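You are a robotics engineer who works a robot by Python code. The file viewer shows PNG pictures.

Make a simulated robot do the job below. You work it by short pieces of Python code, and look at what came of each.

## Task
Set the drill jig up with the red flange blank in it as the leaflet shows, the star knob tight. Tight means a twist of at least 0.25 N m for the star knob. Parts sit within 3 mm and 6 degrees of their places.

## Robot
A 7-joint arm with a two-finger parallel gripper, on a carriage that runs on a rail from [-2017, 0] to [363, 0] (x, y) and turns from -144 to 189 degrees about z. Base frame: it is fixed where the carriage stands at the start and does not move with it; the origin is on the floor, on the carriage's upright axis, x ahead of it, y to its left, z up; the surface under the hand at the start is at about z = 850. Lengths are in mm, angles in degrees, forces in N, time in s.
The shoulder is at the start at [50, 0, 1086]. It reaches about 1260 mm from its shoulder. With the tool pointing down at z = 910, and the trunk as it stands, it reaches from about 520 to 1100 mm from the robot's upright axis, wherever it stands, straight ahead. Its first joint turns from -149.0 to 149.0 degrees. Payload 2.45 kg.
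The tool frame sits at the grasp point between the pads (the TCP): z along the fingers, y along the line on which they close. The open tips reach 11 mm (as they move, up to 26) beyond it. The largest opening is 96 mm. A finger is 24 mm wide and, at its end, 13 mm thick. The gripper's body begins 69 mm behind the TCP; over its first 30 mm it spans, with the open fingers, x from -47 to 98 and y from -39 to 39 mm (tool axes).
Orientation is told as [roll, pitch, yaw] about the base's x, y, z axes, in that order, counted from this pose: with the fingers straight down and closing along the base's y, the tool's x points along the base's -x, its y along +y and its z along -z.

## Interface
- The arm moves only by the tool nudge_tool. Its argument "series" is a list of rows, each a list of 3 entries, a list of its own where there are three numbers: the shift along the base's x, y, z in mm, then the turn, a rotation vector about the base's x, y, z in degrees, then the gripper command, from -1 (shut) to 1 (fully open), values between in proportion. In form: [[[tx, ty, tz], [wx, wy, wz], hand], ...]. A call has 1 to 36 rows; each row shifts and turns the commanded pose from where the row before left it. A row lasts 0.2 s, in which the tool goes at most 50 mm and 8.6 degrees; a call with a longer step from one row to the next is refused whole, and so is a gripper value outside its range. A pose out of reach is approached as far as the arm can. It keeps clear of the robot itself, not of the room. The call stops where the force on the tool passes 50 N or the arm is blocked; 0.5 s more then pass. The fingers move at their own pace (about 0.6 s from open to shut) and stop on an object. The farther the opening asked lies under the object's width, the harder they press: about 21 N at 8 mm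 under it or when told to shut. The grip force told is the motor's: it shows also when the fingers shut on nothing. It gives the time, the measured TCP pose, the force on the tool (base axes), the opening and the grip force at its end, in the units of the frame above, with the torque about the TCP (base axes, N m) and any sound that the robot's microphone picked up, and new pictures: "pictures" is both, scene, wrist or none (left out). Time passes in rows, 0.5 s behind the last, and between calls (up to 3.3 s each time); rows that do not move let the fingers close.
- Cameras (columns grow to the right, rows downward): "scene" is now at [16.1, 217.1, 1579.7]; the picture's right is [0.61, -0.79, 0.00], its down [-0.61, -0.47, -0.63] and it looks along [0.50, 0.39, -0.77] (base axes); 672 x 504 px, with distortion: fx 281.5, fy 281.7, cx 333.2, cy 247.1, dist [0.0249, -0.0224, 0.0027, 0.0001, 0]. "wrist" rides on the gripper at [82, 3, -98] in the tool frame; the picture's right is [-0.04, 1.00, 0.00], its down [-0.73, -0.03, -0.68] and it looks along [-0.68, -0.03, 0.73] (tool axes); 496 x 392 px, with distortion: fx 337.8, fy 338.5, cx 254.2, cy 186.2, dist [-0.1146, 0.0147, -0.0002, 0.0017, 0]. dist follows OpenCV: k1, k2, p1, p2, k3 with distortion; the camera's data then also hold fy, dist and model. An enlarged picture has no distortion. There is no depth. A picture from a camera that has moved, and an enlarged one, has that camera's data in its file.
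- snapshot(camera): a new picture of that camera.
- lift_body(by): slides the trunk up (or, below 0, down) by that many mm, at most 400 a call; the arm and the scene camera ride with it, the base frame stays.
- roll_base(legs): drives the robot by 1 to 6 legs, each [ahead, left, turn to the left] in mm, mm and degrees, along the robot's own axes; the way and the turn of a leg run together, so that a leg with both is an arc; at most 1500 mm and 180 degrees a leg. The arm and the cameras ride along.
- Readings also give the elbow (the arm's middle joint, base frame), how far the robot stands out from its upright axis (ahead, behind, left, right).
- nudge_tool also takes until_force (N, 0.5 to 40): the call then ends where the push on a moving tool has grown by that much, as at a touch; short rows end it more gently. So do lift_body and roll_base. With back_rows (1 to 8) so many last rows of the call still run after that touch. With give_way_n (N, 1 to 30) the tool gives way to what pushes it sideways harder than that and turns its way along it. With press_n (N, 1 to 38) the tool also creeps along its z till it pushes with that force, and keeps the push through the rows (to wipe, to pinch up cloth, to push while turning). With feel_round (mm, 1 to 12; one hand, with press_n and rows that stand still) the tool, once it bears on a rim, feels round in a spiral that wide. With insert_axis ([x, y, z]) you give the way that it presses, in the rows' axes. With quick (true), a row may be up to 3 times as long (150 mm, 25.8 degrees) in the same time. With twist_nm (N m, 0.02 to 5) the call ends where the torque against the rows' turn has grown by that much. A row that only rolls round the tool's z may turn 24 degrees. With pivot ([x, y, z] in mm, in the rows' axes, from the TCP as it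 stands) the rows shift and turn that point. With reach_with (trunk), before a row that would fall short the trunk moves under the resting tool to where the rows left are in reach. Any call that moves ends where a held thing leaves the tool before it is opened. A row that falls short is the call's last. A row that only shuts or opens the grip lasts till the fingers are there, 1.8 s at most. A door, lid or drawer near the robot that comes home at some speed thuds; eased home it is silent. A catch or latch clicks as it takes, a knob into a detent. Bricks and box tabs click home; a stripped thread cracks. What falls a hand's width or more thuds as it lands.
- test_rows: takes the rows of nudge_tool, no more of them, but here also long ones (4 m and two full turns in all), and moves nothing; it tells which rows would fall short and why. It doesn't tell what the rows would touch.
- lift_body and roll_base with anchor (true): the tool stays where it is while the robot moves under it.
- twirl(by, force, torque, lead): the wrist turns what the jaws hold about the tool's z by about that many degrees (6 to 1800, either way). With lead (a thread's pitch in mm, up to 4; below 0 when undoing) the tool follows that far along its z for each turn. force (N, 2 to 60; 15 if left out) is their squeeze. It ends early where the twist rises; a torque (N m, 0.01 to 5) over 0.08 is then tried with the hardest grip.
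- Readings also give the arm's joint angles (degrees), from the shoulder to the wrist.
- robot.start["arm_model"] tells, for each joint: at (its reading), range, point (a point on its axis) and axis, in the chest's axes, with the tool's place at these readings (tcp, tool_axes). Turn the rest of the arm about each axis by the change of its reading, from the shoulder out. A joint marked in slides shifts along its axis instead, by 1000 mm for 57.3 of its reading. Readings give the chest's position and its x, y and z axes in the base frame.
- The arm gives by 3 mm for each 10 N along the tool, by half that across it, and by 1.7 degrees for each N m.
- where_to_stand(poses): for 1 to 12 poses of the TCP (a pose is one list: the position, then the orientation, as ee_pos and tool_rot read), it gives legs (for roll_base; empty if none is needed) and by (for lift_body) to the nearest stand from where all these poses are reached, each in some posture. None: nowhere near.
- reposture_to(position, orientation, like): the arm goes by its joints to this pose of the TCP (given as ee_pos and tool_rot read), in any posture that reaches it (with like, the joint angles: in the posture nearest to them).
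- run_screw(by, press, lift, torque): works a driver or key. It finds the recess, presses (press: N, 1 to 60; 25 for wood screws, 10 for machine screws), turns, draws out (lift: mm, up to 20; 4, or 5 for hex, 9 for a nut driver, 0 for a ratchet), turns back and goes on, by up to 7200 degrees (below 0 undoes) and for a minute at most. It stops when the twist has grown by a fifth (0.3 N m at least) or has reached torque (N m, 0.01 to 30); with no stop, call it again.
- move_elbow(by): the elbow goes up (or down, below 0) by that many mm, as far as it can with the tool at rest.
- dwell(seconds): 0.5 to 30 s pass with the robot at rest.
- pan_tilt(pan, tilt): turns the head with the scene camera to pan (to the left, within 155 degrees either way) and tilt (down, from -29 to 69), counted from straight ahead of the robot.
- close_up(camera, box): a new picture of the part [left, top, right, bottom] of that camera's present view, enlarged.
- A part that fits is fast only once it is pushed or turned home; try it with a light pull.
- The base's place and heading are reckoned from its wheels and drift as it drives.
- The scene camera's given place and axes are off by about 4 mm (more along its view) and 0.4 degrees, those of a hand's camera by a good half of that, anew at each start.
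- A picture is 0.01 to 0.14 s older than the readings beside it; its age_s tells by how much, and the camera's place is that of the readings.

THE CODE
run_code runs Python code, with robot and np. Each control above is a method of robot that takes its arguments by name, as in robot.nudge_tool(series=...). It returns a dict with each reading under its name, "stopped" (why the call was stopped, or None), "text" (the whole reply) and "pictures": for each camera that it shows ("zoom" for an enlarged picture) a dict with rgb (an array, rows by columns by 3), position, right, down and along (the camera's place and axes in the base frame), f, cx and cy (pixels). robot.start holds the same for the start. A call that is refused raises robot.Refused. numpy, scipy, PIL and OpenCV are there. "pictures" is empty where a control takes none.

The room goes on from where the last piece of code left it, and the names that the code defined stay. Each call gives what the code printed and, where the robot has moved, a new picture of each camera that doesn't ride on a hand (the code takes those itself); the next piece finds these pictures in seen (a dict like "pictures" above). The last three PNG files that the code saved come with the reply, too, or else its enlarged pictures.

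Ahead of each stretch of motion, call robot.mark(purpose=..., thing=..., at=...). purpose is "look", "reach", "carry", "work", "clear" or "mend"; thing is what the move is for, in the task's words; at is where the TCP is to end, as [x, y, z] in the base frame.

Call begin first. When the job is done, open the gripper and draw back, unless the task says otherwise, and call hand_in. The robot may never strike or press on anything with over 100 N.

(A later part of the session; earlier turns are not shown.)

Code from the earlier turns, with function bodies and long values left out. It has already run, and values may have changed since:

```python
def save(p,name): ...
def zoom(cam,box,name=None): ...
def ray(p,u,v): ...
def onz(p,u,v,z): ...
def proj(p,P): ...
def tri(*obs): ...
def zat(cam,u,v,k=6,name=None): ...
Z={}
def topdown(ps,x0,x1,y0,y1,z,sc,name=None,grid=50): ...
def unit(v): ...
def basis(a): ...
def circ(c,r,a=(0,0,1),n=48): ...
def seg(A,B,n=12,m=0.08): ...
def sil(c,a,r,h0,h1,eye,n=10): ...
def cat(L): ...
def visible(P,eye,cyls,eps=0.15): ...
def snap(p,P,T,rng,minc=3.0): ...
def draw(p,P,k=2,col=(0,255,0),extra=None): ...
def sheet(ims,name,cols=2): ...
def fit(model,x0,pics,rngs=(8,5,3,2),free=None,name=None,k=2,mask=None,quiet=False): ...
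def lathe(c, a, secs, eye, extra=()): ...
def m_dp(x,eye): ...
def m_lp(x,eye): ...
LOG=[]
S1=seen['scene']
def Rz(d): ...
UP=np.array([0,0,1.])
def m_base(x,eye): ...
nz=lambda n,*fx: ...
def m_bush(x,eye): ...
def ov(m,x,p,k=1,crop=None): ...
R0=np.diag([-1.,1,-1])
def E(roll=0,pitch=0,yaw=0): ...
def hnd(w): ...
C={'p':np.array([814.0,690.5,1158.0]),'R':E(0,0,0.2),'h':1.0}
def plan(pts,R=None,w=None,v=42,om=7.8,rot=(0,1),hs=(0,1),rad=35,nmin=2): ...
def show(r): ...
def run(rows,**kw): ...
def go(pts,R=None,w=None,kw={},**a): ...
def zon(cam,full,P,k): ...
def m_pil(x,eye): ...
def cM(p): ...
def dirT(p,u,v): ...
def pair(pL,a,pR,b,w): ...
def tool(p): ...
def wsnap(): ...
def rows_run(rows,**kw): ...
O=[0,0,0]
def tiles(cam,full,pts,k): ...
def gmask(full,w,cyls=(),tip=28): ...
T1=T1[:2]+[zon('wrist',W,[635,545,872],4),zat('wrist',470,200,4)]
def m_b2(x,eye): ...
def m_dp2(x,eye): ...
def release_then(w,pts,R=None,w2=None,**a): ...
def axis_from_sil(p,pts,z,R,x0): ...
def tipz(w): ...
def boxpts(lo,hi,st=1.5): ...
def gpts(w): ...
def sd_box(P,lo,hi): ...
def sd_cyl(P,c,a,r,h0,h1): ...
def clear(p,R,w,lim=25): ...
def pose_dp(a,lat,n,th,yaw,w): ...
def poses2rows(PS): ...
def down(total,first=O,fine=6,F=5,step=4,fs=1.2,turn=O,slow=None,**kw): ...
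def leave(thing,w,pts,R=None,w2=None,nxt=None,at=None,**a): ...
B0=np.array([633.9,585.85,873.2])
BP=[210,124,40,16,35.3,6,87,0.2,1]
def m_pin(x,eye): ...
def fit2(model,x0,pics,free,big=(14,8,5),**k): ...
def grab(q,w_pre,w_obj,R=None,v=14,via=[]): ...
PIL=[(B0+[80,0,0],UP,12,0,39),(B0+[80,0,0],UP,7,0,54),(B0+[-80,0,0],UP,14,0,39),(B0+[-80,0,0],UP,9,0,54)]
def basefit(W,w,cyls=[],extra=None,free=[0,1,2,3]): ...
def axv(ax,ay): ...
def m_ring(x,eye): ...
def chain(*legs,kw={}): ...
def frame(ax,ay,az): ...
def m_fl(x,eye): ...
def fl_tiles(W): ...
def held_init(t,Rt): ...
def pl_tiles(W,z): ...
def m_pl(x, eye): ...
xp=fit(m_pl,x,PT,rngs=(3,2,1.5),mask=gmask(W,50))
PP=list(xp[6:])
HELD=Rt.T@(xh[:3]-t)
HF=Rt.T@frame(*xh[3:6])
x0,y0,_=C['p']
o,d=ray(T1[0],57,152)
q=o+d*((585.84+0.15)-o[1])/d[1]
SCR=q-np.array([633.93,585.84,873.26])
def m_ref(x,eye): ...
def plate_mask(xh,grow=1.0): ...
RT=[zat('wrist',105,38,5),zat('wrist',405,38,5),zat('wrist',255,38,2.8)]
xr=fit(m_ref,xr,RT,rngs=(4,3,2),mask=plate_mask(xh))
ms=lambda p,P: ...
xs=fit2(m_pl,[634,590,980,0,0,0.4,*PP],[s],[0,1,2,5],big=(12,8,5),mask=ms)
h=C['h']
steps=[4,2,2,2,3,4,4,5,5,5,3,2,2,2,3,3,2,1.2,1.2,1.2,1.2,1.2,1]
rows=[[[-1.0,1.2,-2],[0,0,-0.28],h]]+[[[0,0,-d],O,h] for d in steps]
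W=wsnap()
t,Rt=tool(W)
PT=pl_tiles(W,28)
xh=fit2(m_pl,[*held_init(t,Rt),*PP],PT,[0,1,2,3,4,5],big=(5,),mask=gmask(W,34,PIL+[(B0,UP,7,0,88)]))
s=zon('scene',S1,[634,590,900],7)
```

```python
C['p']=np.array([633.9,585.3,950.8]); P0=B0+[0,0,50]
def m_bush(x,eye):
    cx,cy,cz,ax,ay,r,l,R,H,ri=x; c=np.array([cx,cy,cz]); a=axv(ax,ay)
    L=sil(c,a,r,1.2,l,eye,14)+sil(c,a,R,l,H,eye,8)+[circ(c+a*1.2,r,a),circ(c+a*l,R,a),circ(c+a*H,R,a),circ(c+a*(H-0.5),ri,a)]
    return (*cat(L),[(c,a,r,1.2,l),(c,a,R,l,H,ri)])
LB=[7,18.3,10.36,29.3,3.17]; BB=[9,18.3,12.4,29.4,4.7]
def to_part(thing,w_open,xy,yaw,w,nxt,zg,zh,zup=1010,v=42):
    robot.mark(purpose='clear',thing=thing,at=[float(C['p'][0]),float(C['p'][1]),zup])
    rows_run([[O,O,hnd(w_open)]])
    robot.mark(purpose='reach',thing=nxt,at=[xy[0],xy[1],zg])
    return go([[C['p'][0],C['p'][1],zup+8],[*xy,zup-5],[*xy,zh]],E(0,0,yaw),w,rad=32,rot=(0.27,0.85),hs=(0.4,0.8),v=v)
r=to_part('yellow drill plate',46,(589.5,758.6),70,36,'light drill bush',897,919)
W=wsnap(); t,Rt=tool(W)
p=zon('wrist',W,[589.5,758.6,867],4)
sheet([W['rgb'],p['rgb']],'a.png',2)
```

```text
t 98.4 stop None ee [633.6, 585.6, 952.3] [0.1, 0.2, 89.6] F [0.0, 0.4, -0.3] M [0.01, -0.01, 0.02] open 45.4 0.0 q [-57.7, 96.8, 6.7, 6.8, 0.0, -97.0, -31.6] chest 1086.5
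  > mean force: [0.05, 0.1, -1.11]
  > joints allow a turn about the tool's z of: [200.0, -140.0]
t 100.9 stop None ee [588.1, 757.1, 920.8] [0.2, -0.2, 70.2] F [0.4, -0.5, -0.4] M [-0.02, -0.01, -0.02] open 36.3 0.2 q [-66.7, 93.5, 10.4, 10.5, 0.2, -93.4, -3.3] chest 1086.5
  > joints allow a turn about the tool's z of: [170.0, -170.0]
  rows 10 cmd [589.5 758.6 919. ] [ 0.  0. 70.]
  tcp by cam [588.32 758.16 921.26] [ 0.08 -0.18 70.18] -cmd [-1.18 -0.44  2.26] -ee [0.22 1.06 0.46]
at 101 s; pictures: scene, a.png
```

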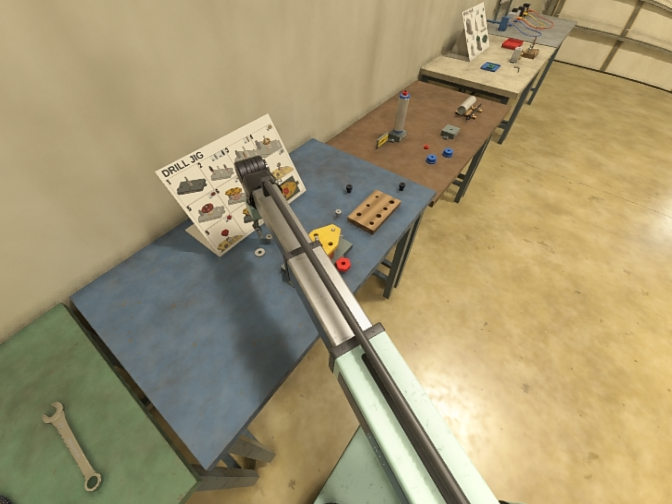

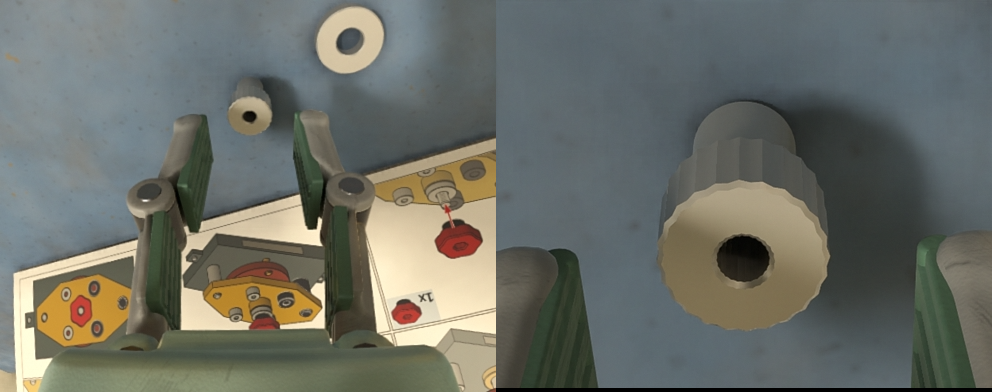

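```python
def m_bush(x,eye):
    cx,cy,cz,ax,ay,r,l,R,H,ri=x; c=np.array([cx,cy,cz]); a=axv(ax,ay)
    L=sil(c,a,r,1.5,l,eye,14)+sil(c,a,R,l,H-.8,eye,6)+[circ(c+a*1.5,r,a,80),circ(c+a*(l+.5),R,a,53),circ(c+a*(H-.8),R,a,53),circ(c+a*(H-0.7),ri,a)]
    return (*cat(L),[(c,a,r,1.5,l),(c,a,R,l+.5,H-.8,ri)])
c=onz(p,247,259,881)
x=fit2(m_bush,[c[0],c[1],851.5,0,0,7,18,10.36,30,3.2],[p],[0,1,5,6,7,8,9],big=(8,5))
x_=fit2(m_bush,[c[0],c[1],851.5,0,0,7,18,10.36,30,3.2],[p],[0,1,2,7,9],big=(8,5))
print(x[:3]-t,x_[:3]-t)
pw=zat('wrist',350,42,4); c=onz(W,350,39,857)
xw=fit2(m_ring,[c[0],c[1],851.5,0,0,16,6,6.5,0.7],[pw],[0,1,5,6,7,8],big=(12,8,5))
sheet([ov(m_bush,x,p),ov(m_ring,xw,pw)],'a.png',2)
```

```text
fit [589.79 758.74 851.5    0.     0.     7.07  18.5   10.43  30.4    3.18] n 187 med 0.17
fit [589.38 757.77 853.64   0.     0.     7.    18.    10.29  30.     3.14] n 185 med 0.19
[  1.47   0.58 -69.76] [  1.06  -0.39 -67.62]
fit [535.15 750.87 851.5    0.     0.    16.08   8.06   6.47   0.62] n 278 med 0.07
at 101 s; pictures: a.png
```

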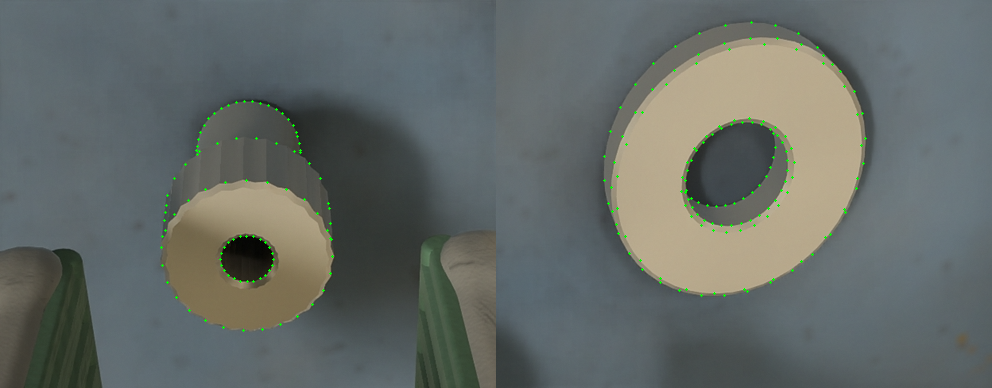

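```python
LB=[7.02,18.3,10.36,30.2,3.16]; WASH=np.array([535.1,750.5])
def grab_bush(d,PAR):
    global W,t,Rt,HELD,HF,xh
    w=2*PAR[2]
    r=grab(C['p']+[d[0],d[1],d[2]+45.4],w+9,w,v=10)
    W=wsnap(); t,Rt=tool(W)
    p=zon('wrist',W,t-[0,0,30],4)
    xh=fit2(m_bush,[*(t-[0,0,46]),0,0,*PAR],[p],[0,1,2],big=(14,8,5),mask=gmask(W,w+1))
    HELD=Rt.T@(xh[:3]-t); HF=Rt.T@frame(0,0,0); print('in tool',HELD)
    sheet([W['rgb'],ov(m_bush,xh,p)],'a.png')
grab_bush([1.28,0.13,-68.8],LB)
```

```text
t 103.0 stop None ee [590.2, 758.9, 896.1] [-0.1, 0.0, 70.2] F [0.4, 0.0, 0.0] M [-0.04, 0.01, 0.03] open 20.7 20.5 q [-66.7, 91.8, 10.4, 10.5, -0.1, -91.8, -3.3] chest 1086.5
  > mean force: [-0.33, 0.21, -0.03]
  > joints allow a turn about the tool's z of: [170.0, -170.0]
  tcp by cam [590.93 759.69 896.61] [-0.2  -0.07 70.32] -cmd [0.15 0.96 1.01] -ee [0.73 0.79 0.51]
fit [590.65 758.33 852.16   0.     0.     7.02  18.3   10.36  30.2    3.16] n 155 med 0.49
in tool [ 1.42 -0.05 44.44]
at 103 s; pictures: scene, a.png
```

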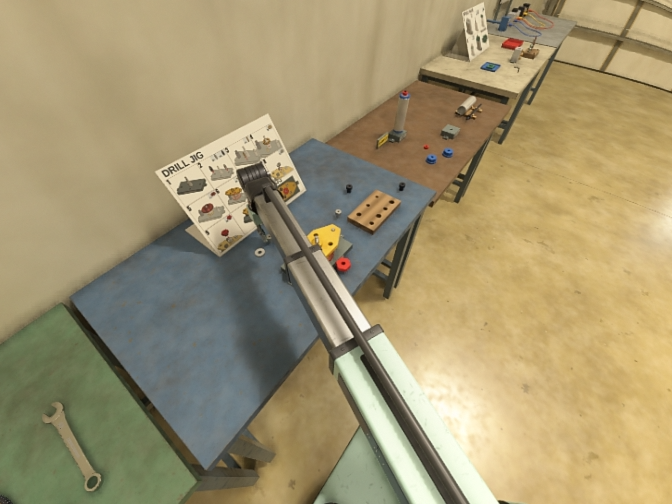

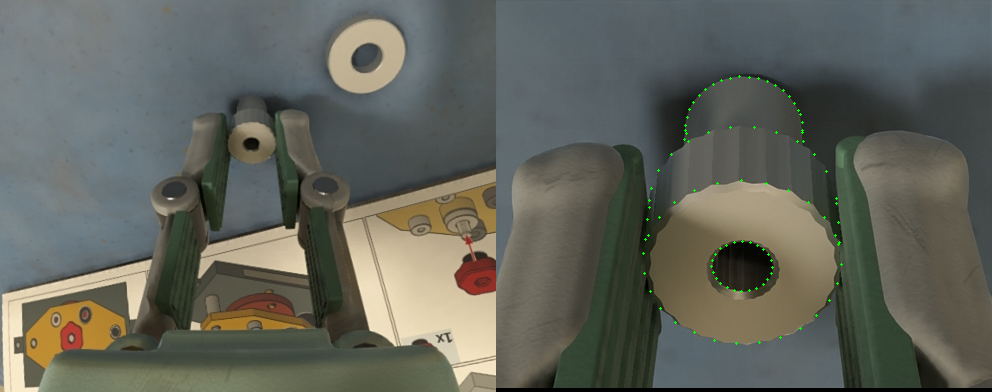

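```python
SEATED=[]
def platefit(W,w,cyls,show=False):
    t,Rt=tool(W)
    TT=[zat('wrist',100,90,2.4),zat('wrist',250,90,2.4),zat('wrist',396,90,2.4),zat('wrist',100,240,2.4),zat('wrist',396,240,2.4),zat('wrist',250,240,2.4)]
    mk=gmask(W,w,list(cyls)+SEATED+[(B0,UP,6.5,0,88),(B0+[80,0,0],UP,7.5,0,54),(B0+[-80,0,0],UP,9.5,0,54)])
    x=fit2(m_pl,[*(P0+[0,0.5,0]+0.5*(t-np.array(LOG[-1]['ee_pos']))),0,0,0.05,*PP],TT,[0,1,2,5],big=(12,8,5),mask=mk,quiet=True)
    x=fit(m_pl,x,TT,free=[0,1,2,3,4,5],rngs=(5,3,2),mask=mk)
    print('  frame offset',x[:3]-P0,'true tcp',t-(x[:3]-P0)); return x,TT
def carry_bush(name,uv,PAR):
    global W,t,Rt,xh,xp,DLT
    hole=P0+Rz(0.05)@[*uv,0]; q=hole-(C['R'].as_matrix()@R0)@HELD
    robot.mark(purpose='carry',thing=name,at=[float(q[0]),float(q[1]),float(q[2]-18.3)])
    x0,y0,_=C['p']; u=unit([x0-q[0],y0-q[1]])
    go([[x0,y0,985],[*(q[:2]+u*45),1004],[q[0],q[1],1004],[q[0],q[1],q[2]+9]],rad=40,v=38)
    W=wsnap(); t,Rt=tool(W); w=2*PAR[2]
    p=zon('wrist',W,t-[0,0,36],4)
    xh=fit2(m_bush,[*(t+Rt@HELD),0,0,*PAR],[p],[0,1,2],big=(4,),mask=gmask(W,w+1)); print('in tool',Rt.T@(xh[:3]-t))
    xp,TT=platefit(W,w,m_bush(xh,W['position'])[2]+[(xh[:3],UP,PAR[2],18,30)])
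    hole=xp[:3]+frame(*xp[3:6])@[*uv,0]; DLT=hole-(t+Rt@HELD); print('offset',DLT,hole-xh[:3])
    C['p']=t-(xp[:3]-P0)
    sheet([W['rgb'],ov(m_bush,xh,p),ov(m_pl,xp,TT[1])],'a.png',3)
carry_bush('light drill bush',(29,29),LB)
```

```text
t 105.5 stop None ee [662.7, 616.3, 976.6] [-0.2, 0.1, 70.2] F [0.7, -0.4, -1.3] M [0.0, 0.06, -0.01] open 20.7 20.6 q [-57.1, 98.4, 8.0, 8.1, -0.2, -98.4, -12.9] chest 1086.5
  > joints allow a turn about the tool's z of: [180.0, -160.0]
  rows 10 cmd [663.32 616.23 976.64] [ 0.  0. 70.]
  tcp by cam [663.88 616.93 977.23] [-0.17  0.06 70.2 ] -cmd [0.56 0.7  0.58] -ee [1.18 0.63 0.63]
fit [663.5  615.53 932.84   0.     0.     7.02  18.3   10.36  30.2    3.16] n 156 med 0.46
in tool [ 1.4   0.02 44.39]
fit [635.03 586.57 923.45   0.01  -0.02  -0.16  17.    13.82   6.74   0.21  29.01   0.21   1.03  98.06  16.02  39.97  48.07] n 275 med 0.08
  frame offset [1.13 0.72 0.25] true tcp [662.74 616.21 976.98]
offset [ 0.56  0.01 -9.33] [ 0.62 -0.04 -9.39]
at 105 s; pictures: scene, a.png
```

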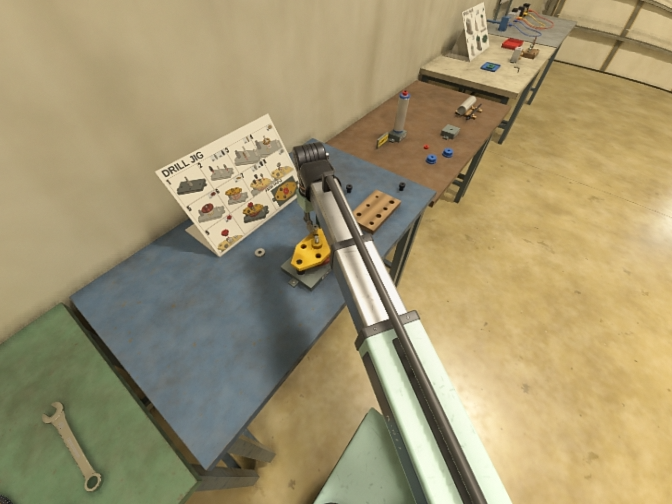

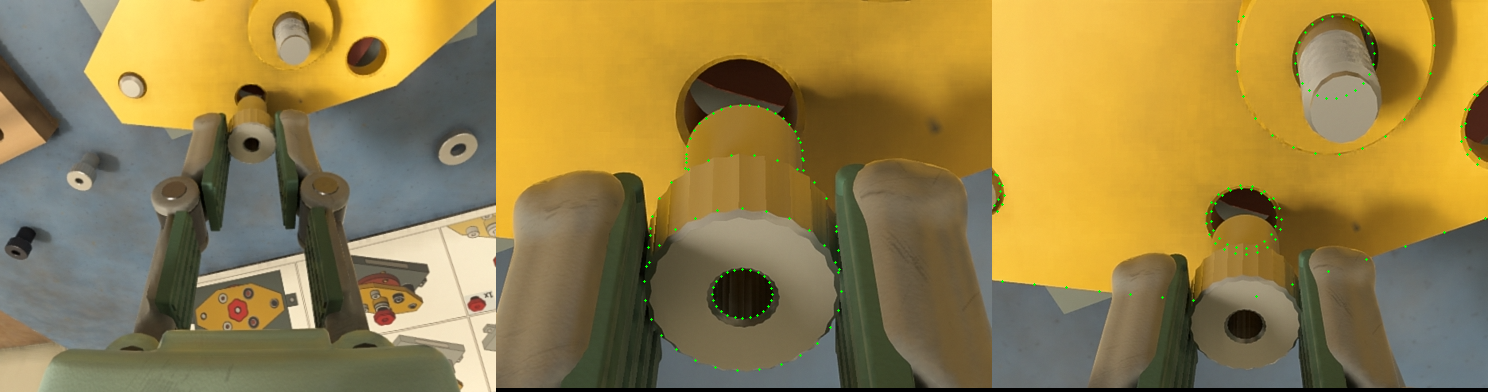

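```python
def seat_bush(uv,PAR):
    global W,t,Rt,xh,xp
    g=-DLT[2]
    r=down(g+18.3+4,[DLT[0],DLT[1],-2],fine=7,slow=(g-1,g+3),F=5)
    W=wsnap(); t,Rt=tool(W); w=2*PAR[2]
    xp,TT=platefit(W,w,[(t+Rt@HELD,UP,PAR[2],18,30)])
    p=zon('wrist',W,t-[0,0,24],4)
    xh=fit2(m_bush,[*(t+Rt@HELD),0,0,*PAR],[p],[0,1,2],big=(5,),mask=lambda q,P:gmask(W,w+1)(q,P)&(P[:,2]>xp[2]))
    print('depth',xp[2]-xh[2],xp[2]-(t+Rt@HELD)[2],'xy',(xh[:3]-xp[:3])[:2])
    C['p'][2]=t[2]-(xp[2]-P0[2])-0.3
    SEATED.append((P0+[*uv,0],UP,PAR[2]+.7,0,12.5))
    sheet([W['rgb'],p['rgb']],'a.png',3)
seat_bush((29,29),LB)
```

```text
t 108.7 stop stopped in row 14: the force on the tool changed by as much as was asked; the commanded pose now lies on the row's line, as far along as the tool got ee [662.7, 616.6, 950.5] [-0.2, 0.0, 70.2] F [0.8, -0.1, 0.1] M [0.0, 0.01, 0.03] open 20.7 20.4 q [-57.1, 96.3, 7.9, 8.0, -0.2, -96.3, -12.9] chest 1086.4
  > joints allow a turn about the tool's z of: [180.0, -160.0]
  > stopped in row 14: the force on the tool changed by as much as was asked; the commanded pose now lies on the row's line, as far along as the tool got
  z per row [975.  971.  967.  965.2 963.4 959.4 955.4 952.3 951.1 949.9 948.7 947.5 946.3 945.3]
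  tcp by cam [663.32 616.48 950.62] [-0.18 -0.01 70.27] -cmd [0.02 0.26 5.28] -ee [ 0.62 -0.12  0.12]
fit [634.52 586.28 923.62  -0.02  -0.01   0.01  17.    13.82   6.74   0.21  29.01   0.21   1.03  98.06  16.02  39.97  48.07] n 266 med 0.1
  frame offset [0.62 0.43 0.42] true tcp [662.7  616.05 950.2 ]
fit [663.07 615.43 905.86   0.     0.     7.02  18.3   10.36  30.2    3.16] n 107 med 0.27
depth 17.76806779556125 17.445840330376086 xy [28.55 29.15]
at 109 s; pictures: scene, a.png
```

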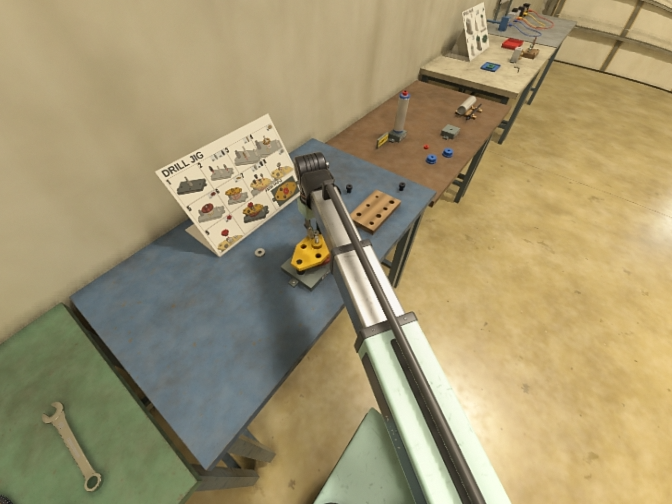

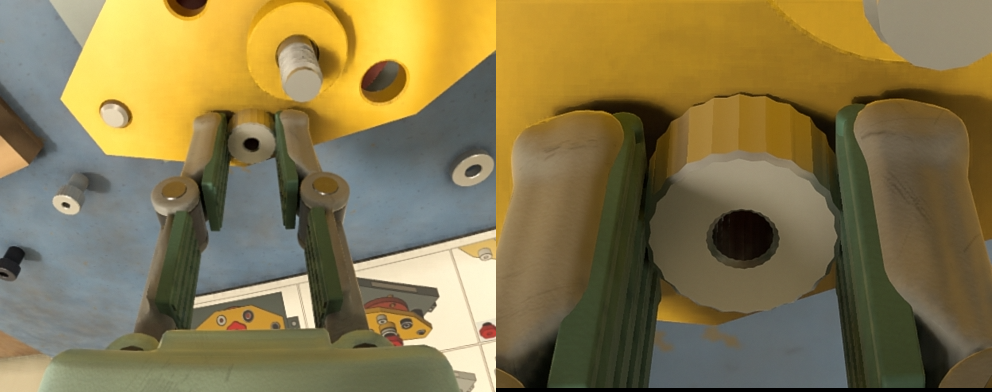

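```python
def find_bush(xy,PAR):
    global W,t,Rt
    W=wsnap(); t,Rt=tool(W)
    p=zon('wrist',W,[*xy,867],4)
    x=fit2(m_bush,[*xy,852,0,0,*PAR],[p],[0,1],big=(24,16,10,6))
    x_=fit(m_bush,x,[p],free=[0,1,2],rngs=(4,3,2))
    print(x[:3]-t,x_[:3]-t)
    sheet([W['rgb'],ov(m_bush,x_,p)],'a.png',2)
    return (x[:3]+x_[:3])/2-t
r=to_part('light drill bush',31,(825,648.5),110,36,'second light drill bush',897,919,zup=1000)
d=find_bush((825.3,649),LB)
```

```text
t 109.2 stop None ee [662.8, 615.5, 950.8] [-0.2, 0.0, 70.2] F [0.6, 0.4, -0.2] M [0.03, -0.01, 0.0] open 31.1 0.1 q [-57.1, 96.3, 7.8, 8.0, -0.2, -96.3, -13.0] chest 1086.4
  > mean force: [0.35, 0.03, 0.14]
  > joints allow a turn about the tool's z of: [180.0, -160.0]
t 112.0 stop None ee [824.1, 649.3, 921.2] [0.0, -0.2, 110.1] F [1.2, 0.0, -0.7] M [-0.01, 0.02, -0.05] open 37.1 0.0 q [-49.1, 93.4, 11.3, 11.4, 0.1, -93.4, -60.7] chest 1086.5
  > joints allow a turn about the tool's z of: [230.0, -110.0]
  rows 10 cmd [825.  648.5 919. ] [  0.   0. 110.]
  tcp by cam [825.88 650.23 920.74] [ -0.19  -0.29 110.11] -cmd [0.88 1.73 1.74] -ee [ 1.78  0.93 -0.46]
fit [827.03 649.83 852.     0.     0.     7.02  18.3   10.36  30.2    3.16] n 184 med 0.46
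fit [826.95 650.16 851.39   0.     0.     7.02  18.3   10.36  30.2    3.16] n 184 med 0.35
[  1.14  -0.4  -68.74] [  1.06  -0.07 -69.35]
at 112 s; pictures: scene, a.png
```

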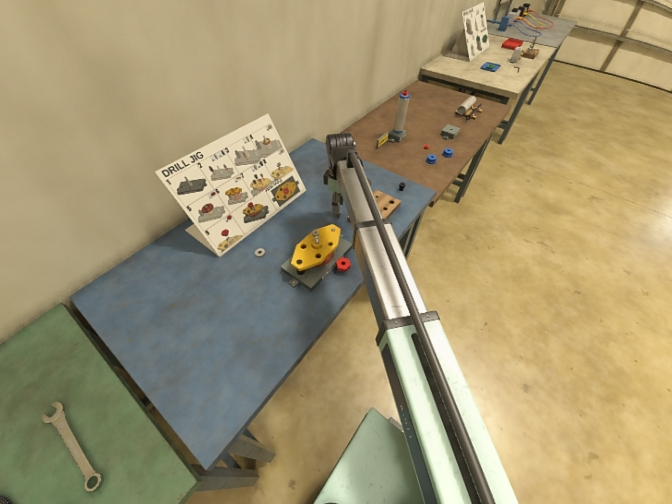

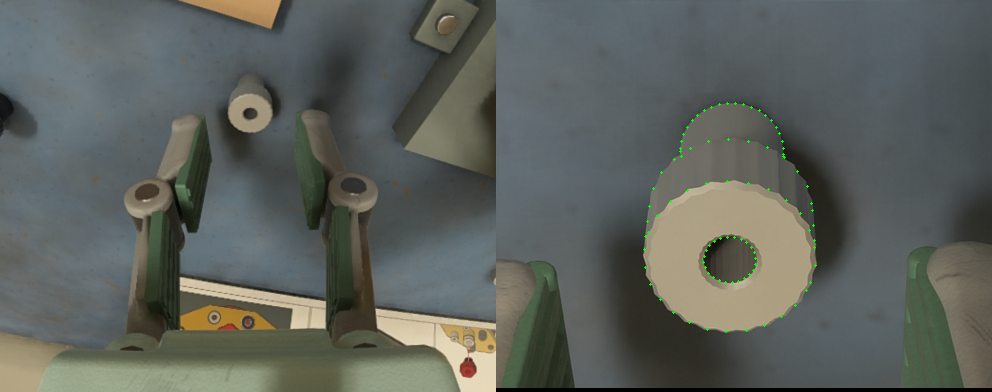

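```python
C['p'][2]=920.7
grab_bush(d+[0,0,1.0],LB)
if abs(LOG[-1]['opening']-20.7)<1.5 and np.linalg.norm(HELD-[0,0,46])<3.5:
    carry_bush('second light drill bush',(29,-29),LB)
```

```text
t 114.7 stop None ee [826.6, 648.6, 897.7] [0.0, -0.2, 110.1] F [0.1, 0.5, 2.4] M [0.01, -0.03, -0.01] open 20.8 20.9 q [-49.0, 91.9, 11.3, 11.4, 0.1, -91.8, -60.8] chest 1086.5
  > mean force: [-0.07, 0.2, 0.8]
  > joints allow a turn about the tool's z of: [230.0, -110.0]
  tcp by cam [827.61 649.31 898.06] [ -0.11  -0.24 110.1 ] -cmd [ 1.51  1.04 -0.  ] -ee [1.01 0.71 0.36]
fit [827.54 649.87 851.97   0.     0.     7.02  18.3   10.36  30.2    3.16] n 157 med 0.26
in tool [-0.36 -0.03 46.09]
t 117.4 stop None ee [662.0, 556.7, 977.7] [0.0, -0.2, 110.1] F [0.6, 0.0, 0.3] M [-0.02, 0.04, 0.01] open 20.8 20.3 q [-54.3, 99.0, 6.6, 6.7, 0.1, -98.9, -55.4] chest 1086.5
  > joints allow a turn about the tool's z of: [220.0, -110.0]
  rows 11 cmd [663.02 556.52 978.29] [  0.   0. 110.]
  tcp by cam [664.26 558.29 978.83] [ -0.04  -0.23 109.98] -cmd [1.24 1.76 0.54] -ee [2.26 1.59 1.13]
fit [664.17 558.67 933.     0.     0.     7.02  18.3   10.36  30.2    3.16] n 159 med 0.24
in tool [-0.21 -0.02 45.83]
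fit [634.27 586.79 924.26  -0.04  -0.    -0.01  17.    13.82   6.74   0.21  29.01   0.21   1.03  98.06  16.02  39.97  48.07] n 268 med 0.15
  frame offset [0.37 0.94 1.06] true tcp [663.89 557.35 977.77]
offset [-0.86 -1.04 -8.46] [-0.91 -0.89 -8.72]
at 117 s; pictures: scene, a.png
```

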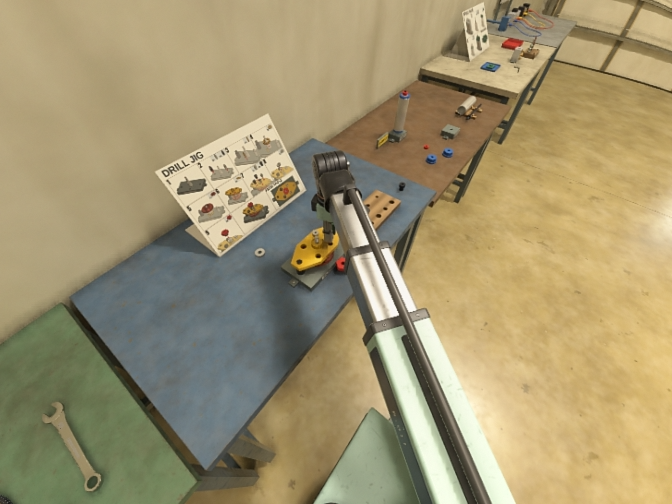

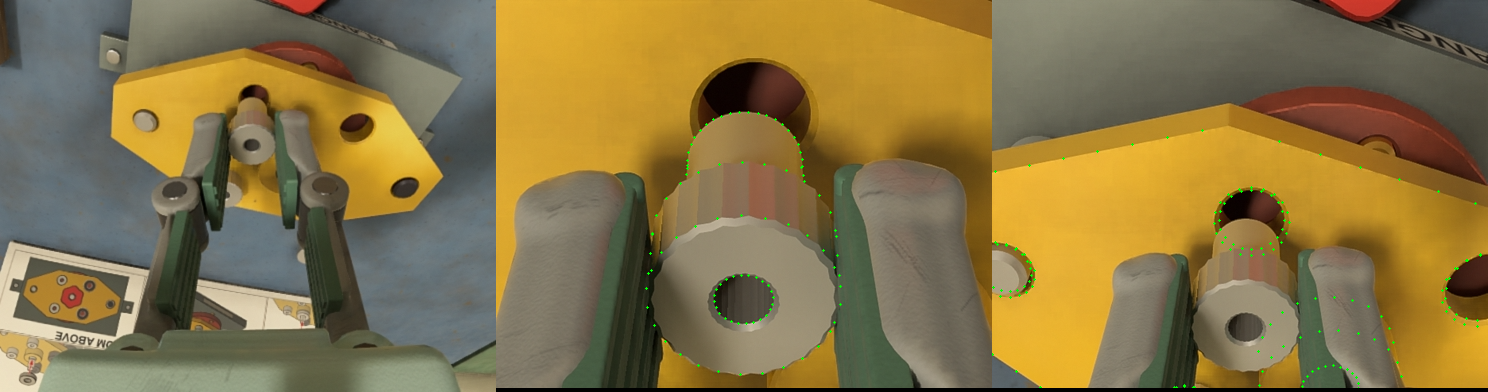

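```python
seat_bush((29,-29),LB)
```

```text
t 120.8 stop stopped in row 15: the force on the tool changed by as much as was asked; the commanded pose now lies on the row's line, as far along as the tool got ee [661.6, 556.2, 951.1] [0.0, -0.1, 110.1] F [0.5, 1.0, 0.7] M [0.0, -0.01, 0.01] open 20.8 20.1 q [-54.3, 96.9, 6.4, 6.5, 0.1, -96.8, -55.5] chest 1086.4
  > joints allow a turn about the tool's z of: [220.0, -110.0]
  > stopped in row 15: the force on the tool changed by as much as was asked; the commanded pose now lies on the row's line, as far along as the tool got
  z per row [975.8 971.8 970.  968.2 966.4 964.6 960.6 956.6 954.  952.8 951.6 950.4 949.2 948.  947. ]
  tcp by cam [662.79 556.9  952.51] [ -0.11  -0.28 110.02] -cmd [-0.23  0.58  5.5 ] -ee [1.19 0.7  1.41]
fit [633.55 587.21 924.14  -0.05  -0.05  -0.    17.    13.82   6.74   0.21  29.01   0.21   1.03  98.06  16.02  39.97  48.07] n 168 med 0.09
  frame offset [-0.35  1.36  0.94] true tcp [663.15 555.54 951.57]
fit [662.72 557.38 906.58   0.     0.     7.02  18.3   10.36  30.2    3.16] n 108 med 0.41
depth 17.55211611497714 17.716309751429776 xy [ 29.18 -29.82]
at 121 s; pictures: scene, a.png
```

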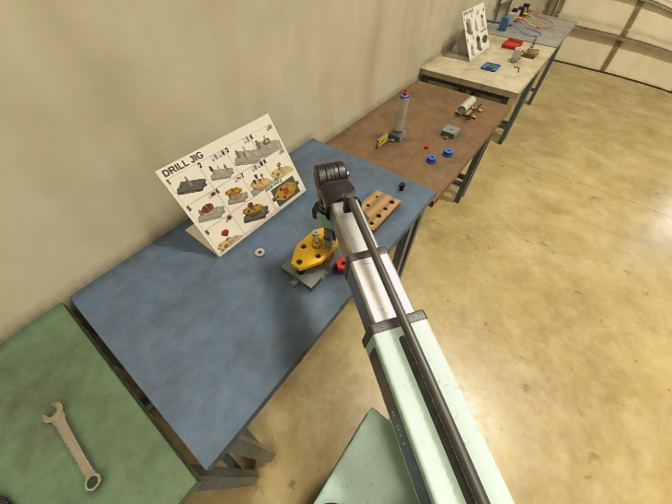

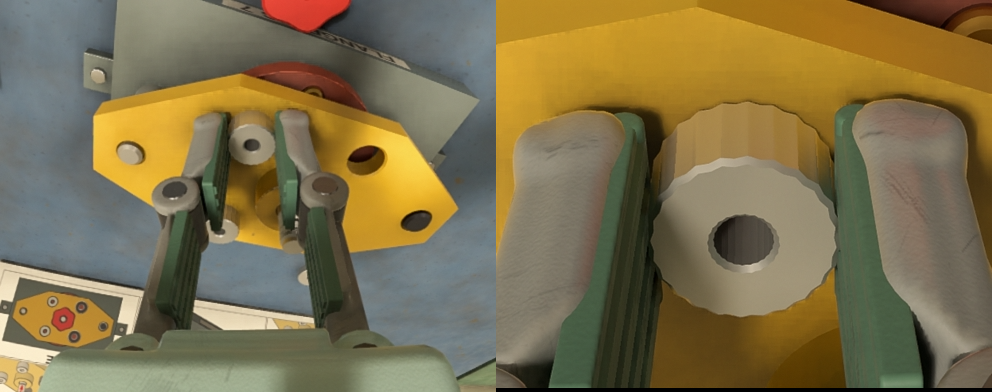

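```python
BB=[9.0,18.3,12.36,30.2,4.7]
r=to_part('second light drill bush',31,(965.5,699.5),110,40,'black drill bush',897,919,zup=1000)
d=find_bush((966,700),BB)
p=zon('wrist',W,[966,700,867],4); x=fit(m_bush,[*(t+d),0,0,*BB],[p],free=[0,1,5,6,7,8,9],rngs=(4,3,2))
```

```text
t 121.5 stop None ee [661.6, 556.2, 951.1] [0.0, -0.1, 110.1] F [-0.3, 0.3, 1.0] M [-0.03, -0.01, 0.02] open 31.0 0.0 q [-54.3, 96.9, 6.4, 6.5, 0.1, -96.8, -55.5] chest 1086.4
  > mean force: [0.15, 0.42, 0.13]
  > joints allow a turn about the tool's z of: [220.0, -110.0]
t 124.8 stop None ee [962.8, 699.8, 920.7] [0.1, -0.1, 110.2] F [0.0, 0.3, -0.2] M [-0.01, 0.0, 0.02] open 38.1 0.1 q [-44.9, 92.9, 15.1, 15.2, 0.1, -92.9, -65.0] chest 1086.5
  > joints allow a turn about the tool's z of: [230.0, -100.0]
  rows 14 cmd [965.5 699.5 919. ] [  0.   0. 110.]
  tcp by cam [964.33 700.84 919.98] [ -0.02  -0.13 110.16] -cmd [-1.17  1.34  0.98] -ee [ 1.53  1.04 -0.72]
fit [965.56 701.34 852.     0.     0.     9.    18.3   12.36  30.2    4.7 ] n 164 med 0.68
fit [965.6  701.18 852.36   0.     0.     9.    18.3   12.36  30.2    4.7 ] n 164 med 0.59
[  1.23   0.5  -67.98] [  1.28   0.35 -67.63]
fit [965.58 701.15 852.18   0.     0.     8.95  18.5   12.27  30.27   4.84] n 172 med 0.28
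at 125 s; pictures: scene, a.png
```

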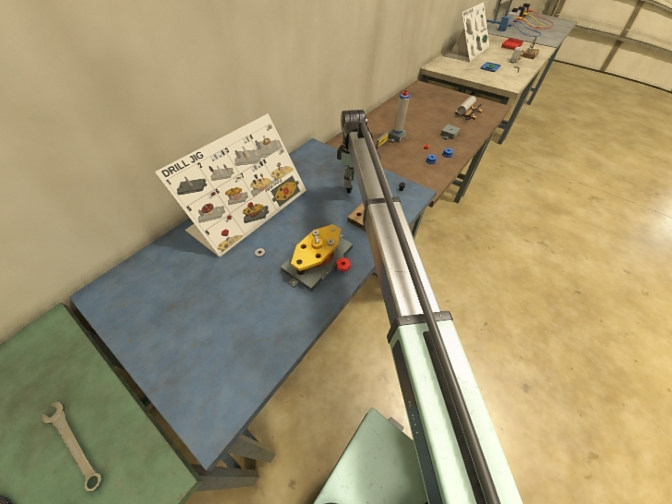

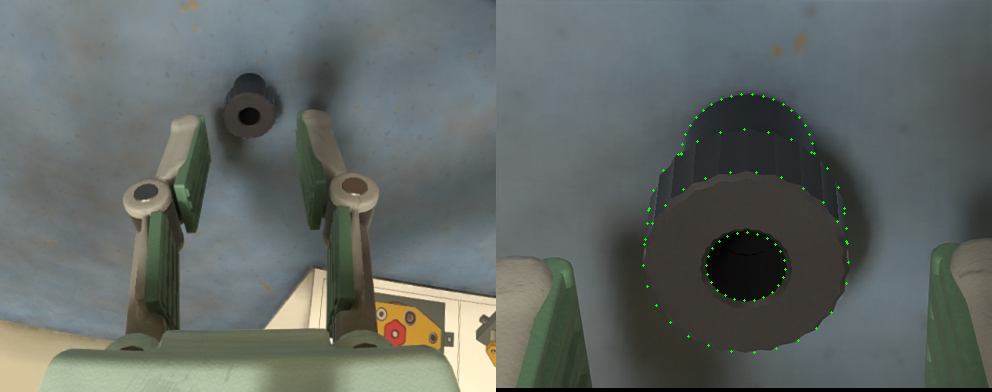

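```python
BB=[9.0,18.5,12.33,30.35,4.86]
def carry_bush(name,uv,PAR,zt=1018):
    global W,t,Rt,xh,xp,DLT
    hole=P0+Rz(0.05)@[*uv,0]; q=hole-(C['R'].as_matrix()@R0)@HELD
    robot.mark(purpose='carry',thing=name,at=[float(q[0]),float(q[1]),float(q[2]-18.3)])
    x0,y0,_=C['p']; u=unit([x0-q[0],y0-q[1]])
    go([[x0,y0,975],[*(q[:2]+u*130),zt],[q[0],q[1],zt],[q[0],q[1],q[2]+9]],rad=40,v=38)
    W=wsnap(); t,Rt=tool(W); w=2*PAR[2]
    p=zon('wrist',W,t-[0,0,36],4)
    xh=fit2(m_bush,[*(t+Rt@HELD),0,0,*PAR],[p],[0,1,2],big=(4,),mask=gmask(W,w+1)); print('in tool',Rt.T@(xh[:3]-t))
    xp,TT=platefit(W,w,m_bush(xh,W['position'])[2]+[(xh[:3],UP,PAR[2],18,30)])
    hole=xp[:3]+frame(*xp[3:6])@[*uv,0]; DLT=hole-(t+Rt@HELD); print('offset',DLT,hole-xh[:3])
    C['p']=t-(xp[:3]-P0)
    sheet([W['rgb'],ov(m_bush,xh,p),ov(m_pl,xp,TT[1])],'a.png',3)
C['p']=np.array([964.5,699.5,920.0])
grab_bush(d+[-0.15,0.4,0.2],BB)
if abs(LOG[-1]['opening']-24.7)<1.5 and np.linalg.norm(HELD-[0,0,46])<3.5:
    carry_bush('black drill bush',(-29,29),BB)
```

```text
t 127.5 stop None ee [965.9, 699.9, 897.2] [0.1, -0.1, 110.2] F [-0.1, 0.0, -0.4] M [0.0, 0.0, 0.01] open 24.8 21.0 q [-44.8, 91.6, 15.1, 15.2, 0.1, -91.6, -65.0] chest 1086.5
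  > mean force: [0.03, -0.16, 0.38]
  > joints allow a turn about the tool's z of: [230.0, -100.0]
  tcp by cam [964.91 700.46 897.52] [  0.01  -0.02 110.12] -cmd [-0.69  0.14 -0.27] -ee [-0.99  0.56  0.32]
fit [964.7  701.14 852.13   0.     0.     9.    18.5   12.33  30.35   4.86] n 152 med 0.42
in tool [-0.69 -0.04 45.39]
t 131.1 stop None ee [604.0, 614.4, 975.5] [0.1, -0.1, 110.2] F [0.3, -0.4, -0.8] M [0.04, -0.01, 0.03] open 24.8 20.2 q [-61.0, 98.6, 7.1, 7.2, 0.1, -98.7, -48.8] chest 1086.5
  > joints allow a turn about the tool's z of: [220.0, -120.0]
  rows 15 cmd [605.07 614.16 977.59] [  0.   0. 110.]
  tcp by cam [604.23 617.29 976.24] [  0.06  -0.03 110.05] -cmd [-0.84  3.13 -1.35] -ee [0.23 2.89 0.74]
fit [603.98 618.08 930.71   0.     0.     9.    18.5   12.33  30.35   4.86] n 145 med 0.34
in tool [-0.8  -0.08 45.53]
fit [632.94 588.49 923.78  -0.05   0.01  -0.05  17.    13.82   6.74   0.21  29.01   0.21   1.03  98.06  16.02  39.97  48.07] n 206 med 0.08
  frame offset [-0.96  2.64  0.58] true tcp [605.19 614.65 975.66]
offset [-0.02 -0.45 -7.1 ] [-0.01 -0.57 -6.96]
at 131 s; pictures: scene, a.png
```

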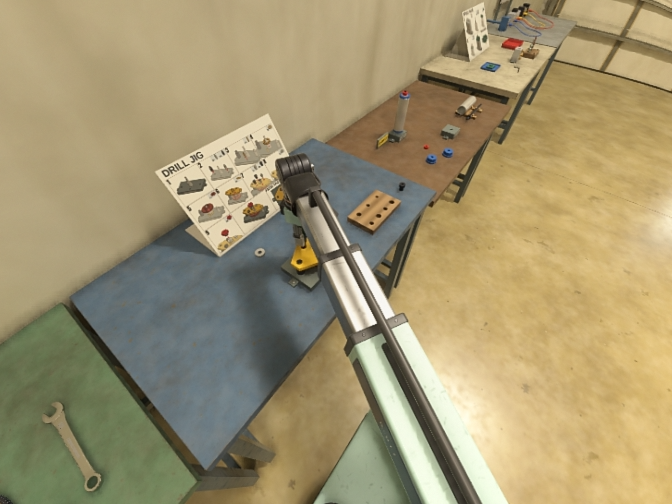

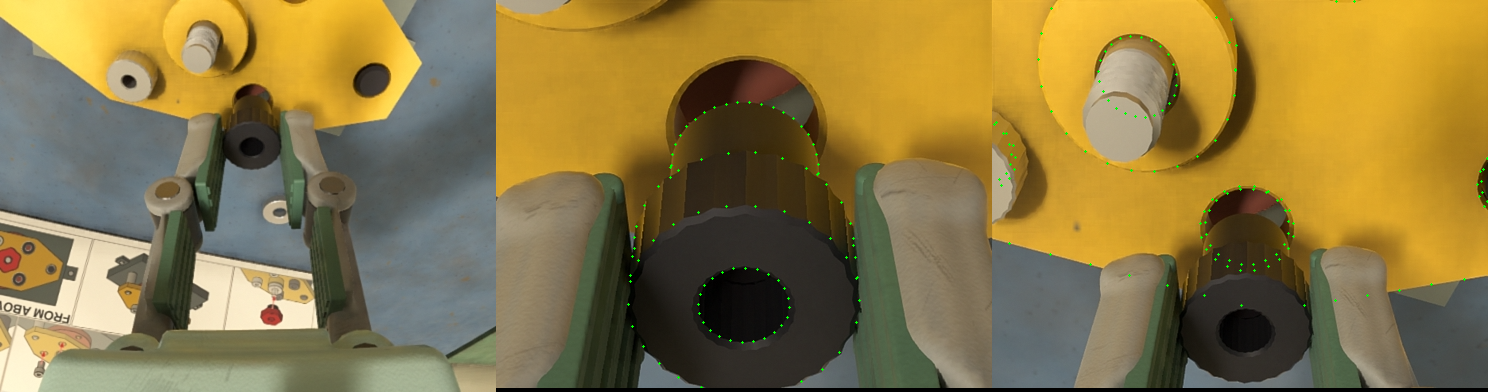

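```python
seat_bush((-29,29),BB)
```

```text
t 134.5 stop stopped in row 14: the force on the tool changed by as much as was asked; the commanded pose now lies on the row's line, as far along as the tool got ee [604.1, 614.5, 949.5] [0.1, -0.1, 110.2] F [0.2, 0.3, -0.3] M [0.05, 0.02, -0.01] open 24.8 21.0 q [-60.9, 96.6, 7.0, 7.1, 0.1, -96.6, -48.9] chest 1086.4
  > joints allow a turn about the tool's z of: [220.0, -120.0]
  > stopped in row 14: the force on the tool changed by as much as was asked; the commanded pose now lies on the row's line, as far along as the tool got
  z per row [973.7 969.7 967.9 966.1 964.3 960.3 956.3 953.3 952.1 950.9 949.7 948.5 947.3 946.3]
  tcp by cam [604.53 614.56 949.86] [  0.12  -0.18 110.12] -cmd [-0.64  0.36  3.6 ] -ee [0.43 0.06 0.36]
fit [633.04 586.8  922.35   0.07  -0.03   0.08  17.    13.82   6.74   0.21  29.01   0.21   1.03  98.06  16.02  39.97  48.07] n 191 med 0.1
  frame offset [-0.86  0.95 -0.85] true tcp [605.39 613.62 950.71]
fit [604.26 615.35 904.45   0.     0.     9.    18.5   12.33  30.35   4.86] n 109 med 0.42
depth 17.893283451223965 17.877817817260734 xy [-28.77  28.55]
at 135 s; pictures: scene, a.png
```

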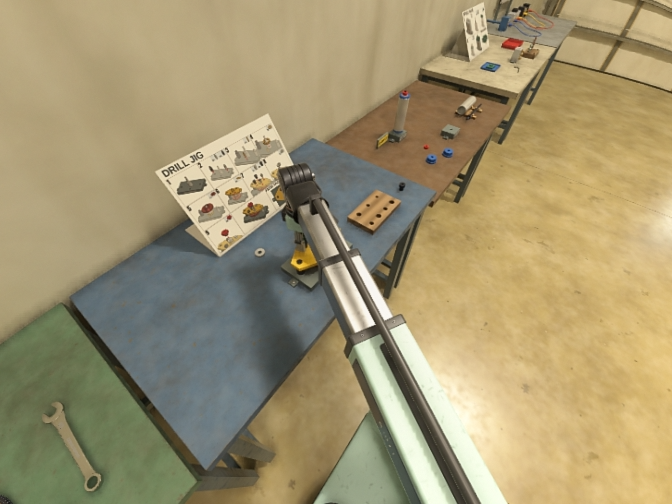

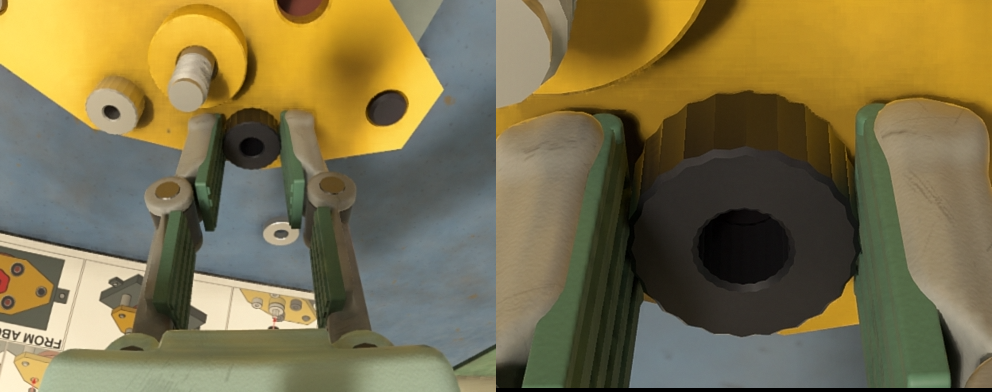

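```python
r=to_part('black drill bush',35,(1104,542),70,42,'second black drill bush',897,919,zup=1014)
d=find_bush((1103.5,542.5),BB)
```

```text
t 135.1 stop None ee [605.4, 612.9, 950.0] [0.1, -0.1, 110.2] F [-0.1, 0.7, -0.7] M [0.0, 0.0, 0.0] open 35.4 0.2 q [-60.8, 96.6, 7.0, 7.0, 0.1, -96.6, -49.0] chest 1086.4
  > mean force: [-0.19, 0.39, 0.08]
  > joints allow a turn about the tool's z of: [220.0, -120.0]
t 139.3 stop None ee [1102.2, 541.9, 920.0] [0.0, -0.1, 70.4] F [0.1, -0.2, -1.0] M [0.02, 0.01, -0.02] open 41.2 0.0 q [-32.7, 92.9, 15.4, 15.4, 0.0, -92.8, -37.4] chest 1086.5
  > joints allow a turn about the tool's z of: [210.0, -130.0]
  rows 18 cmd [1104.  542.  919.] [ 0.  0. 70.]
  tcp by cam [1103.82  543.17  919.54] [-0.12 -0.23 70.46] -cmd [-0.18  1.17  0.54] -ee [ 1.62  1.27 -0.46]
fit [1103.76  542.97  852.      0.      0.      9.     18.5    12.33   30.35    4.86] n 168 med 0.82
fit [1104.08  543.71  850.57    0.      0.      9.     18.5    12.33   30.35    4.86] n 171 med 0.34
[ -0.06  -0.2  -67.54] [  0.26   0.54 -68.97]
at 139 s; pictures: scene, a.png
```

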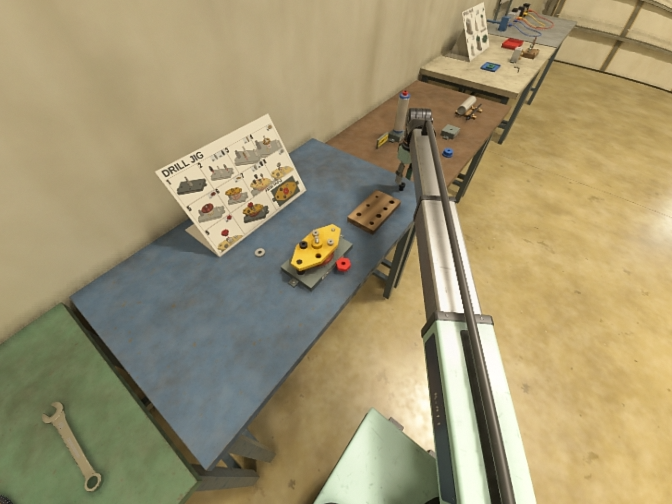

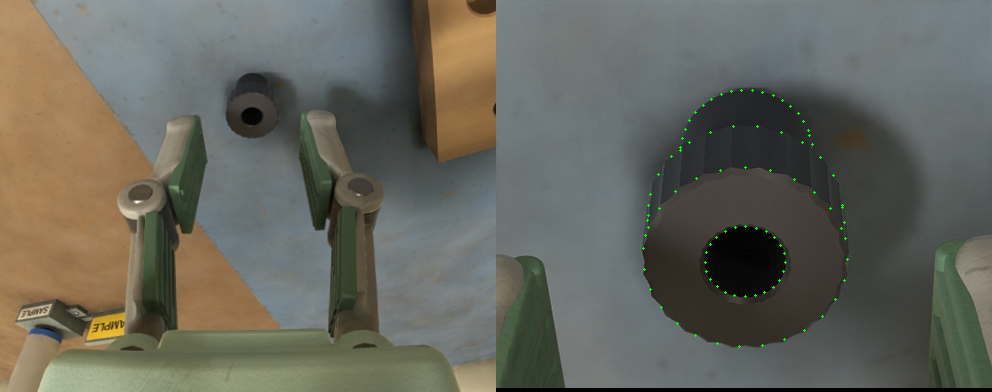

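```python
Z['s3_jig']=zon('scene',S1,[634,570,900],6)
C['p']=np.array([1103.5,542,920.2])
grab_bush([0.3,0.6,-68.0],BB)
if abs(LOG[-1]['opening']-24.7)<1.5 and np.linalg.norm(HELD-[0,0,46])<3.5:
    carry_bush('second black drill bush',(-29,-29),BB)
```

```text
t 142.0 stop None ee [1102.9, 542.6, 896.8] [-0.1, -0.1, 70.3] F [-0.1, 0.2, 0.8] M [0.0, -0.01, -0.03] open 24.8 19.9 q [-32.7, 91.5, 15.3, 15.4, 0.0, -91.4, -37.3] chest 1086.5
  > mean force: [0.09, 0.06, 0.24]
  > joints allow a turn about the tool's z of: [210.0, -130.0]
  tcp by cam [1104.28  542.1   896.53] [-0.07 -0.16 70.32] -cmd [ 0.48 -0.5  -1.07] -ee [ 1.38 -0.5  -0.27]
fit [1104.51  542.5   851.14    0.      0.      9.     18.5    12.33   30.35    4.86] n 148 med 0.45
in tool [-0.33 -0.03 45.39]
t 146.4 stop None ee [602.7, 556.3, 976.3] [-0.1, -0.1, 70.3] F [-0.3, -0.2, -0.4] M [-0.01, 0.0, 0.0] open 24.3 19.9 q [-58.6, 99.4, 5.6, 5.7, -0.1, -99.3, -11.5] chest 1086.5
  > joints allow a turn about the tool's z of: [180.0, -160.0]
  rows 19 cmd [604.78 556.53 977.59] [ 0.  0. 70.]
  tcp by cam [603.79 555.27 978.06] [-0.18 -0.11 70.34] -cmd [-0.99 -1.25  0.48] -ee [ 1.09 -1.03  1.76]
fit [604.02 555.52 932.89   0.     0.     9.    18.5   12.33  30.35   4.86] n 147 med 0.34
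in tool [-0.23  0.01 45.17]
fit [633.89 585.62 924.27  -0.07   0.25   0.09  17.    13.82   6.74   0.21  29.01   0.21   1.03  98.06  16.02  39.97  48.07] n 162 med 0.11
  frame offset [-0.01 -0.23  1.07] true tcp [603.81 555.51 976.99]
offset [ 0.83  0.97 -8.31] [ 0.9   1.05 -8.52]
at 146 s; pictures: scene, a.png
```

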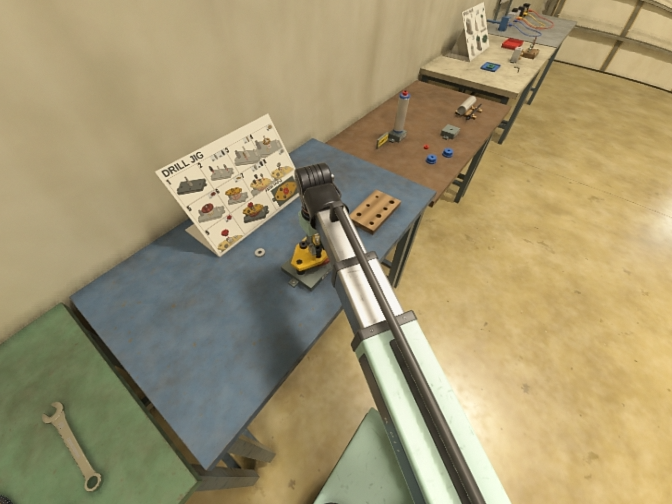

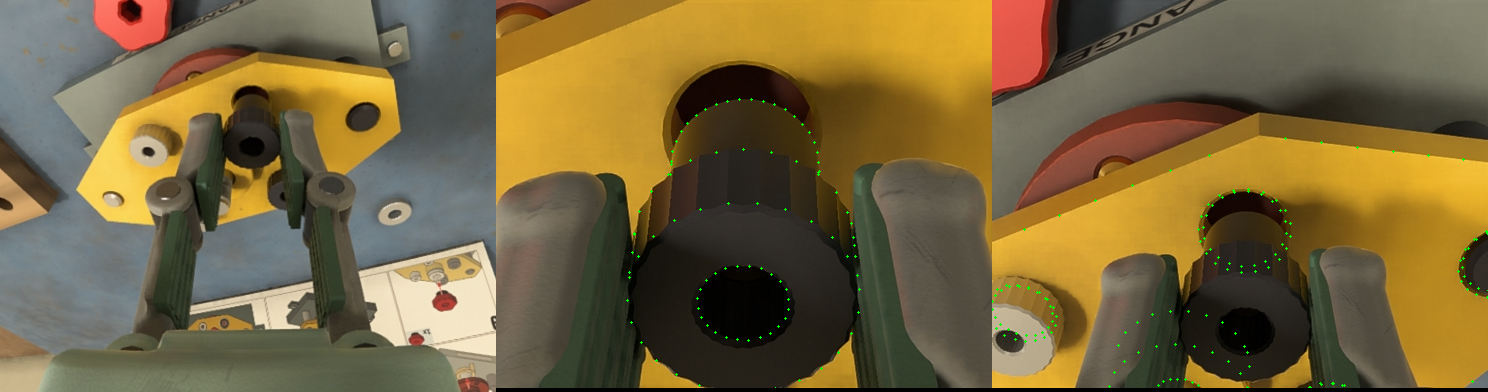

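```python
seat_bush((-29,-29),BB)
```

```text
t 149.6 stop stopped in row 13: the force on the tool changed by as much as was asked; the commanded pose now lies on the row's line, as far along as the tool got ee [604.3, 556.4, 950.6] [-0.1, -0.1, 70.3] F [0.9, 0.5, 0.3] M [0.01, -0.01, -0.01] open 24.3 20.8 q [-58.5, 97.1, 5.6, 5.6, -0.1, -96.9, -11.5] chest 1086.4
  > joints allow a turn about the tool's z of: [180.0, -160.0]
  > stopped in row 13: the force on the tool changed by as much as was asked; the commanded pose now lies on the row's line, as far along as the tool got
  z per row [975.  971.  969.2 967.4 965.6 961.6 957.6 953.6 952.4 951.2 950.  948.8 947.6 946.4 946.4]
  tcp by cam [605.2  557.12 950.91] [-0.21 -0.21 70.34] -cmd [0.56 0.64 4.53] -ee [0.9  0.72 0.31]
fit [634.18 586.65 923.91  -0.24   0.06   0.02  17.    13.82   6.74   0.21  29.01   0.21   1.03  98.06  16.02  39.97  48.07] n 106 med 0.05
  frame offset [0.28 0.8  0.71] true tcp [604.93 556.31 950.2 ]
fit [605.5  557.51 905.54   0.     0.     9.    18.5   12.33  30.35   4.86] n 108 med 0.47
depth 18.36886797371119 18.381573953433644 xy [-28.68 -29.15]
at 150 s; pictures: scene, a.png
```

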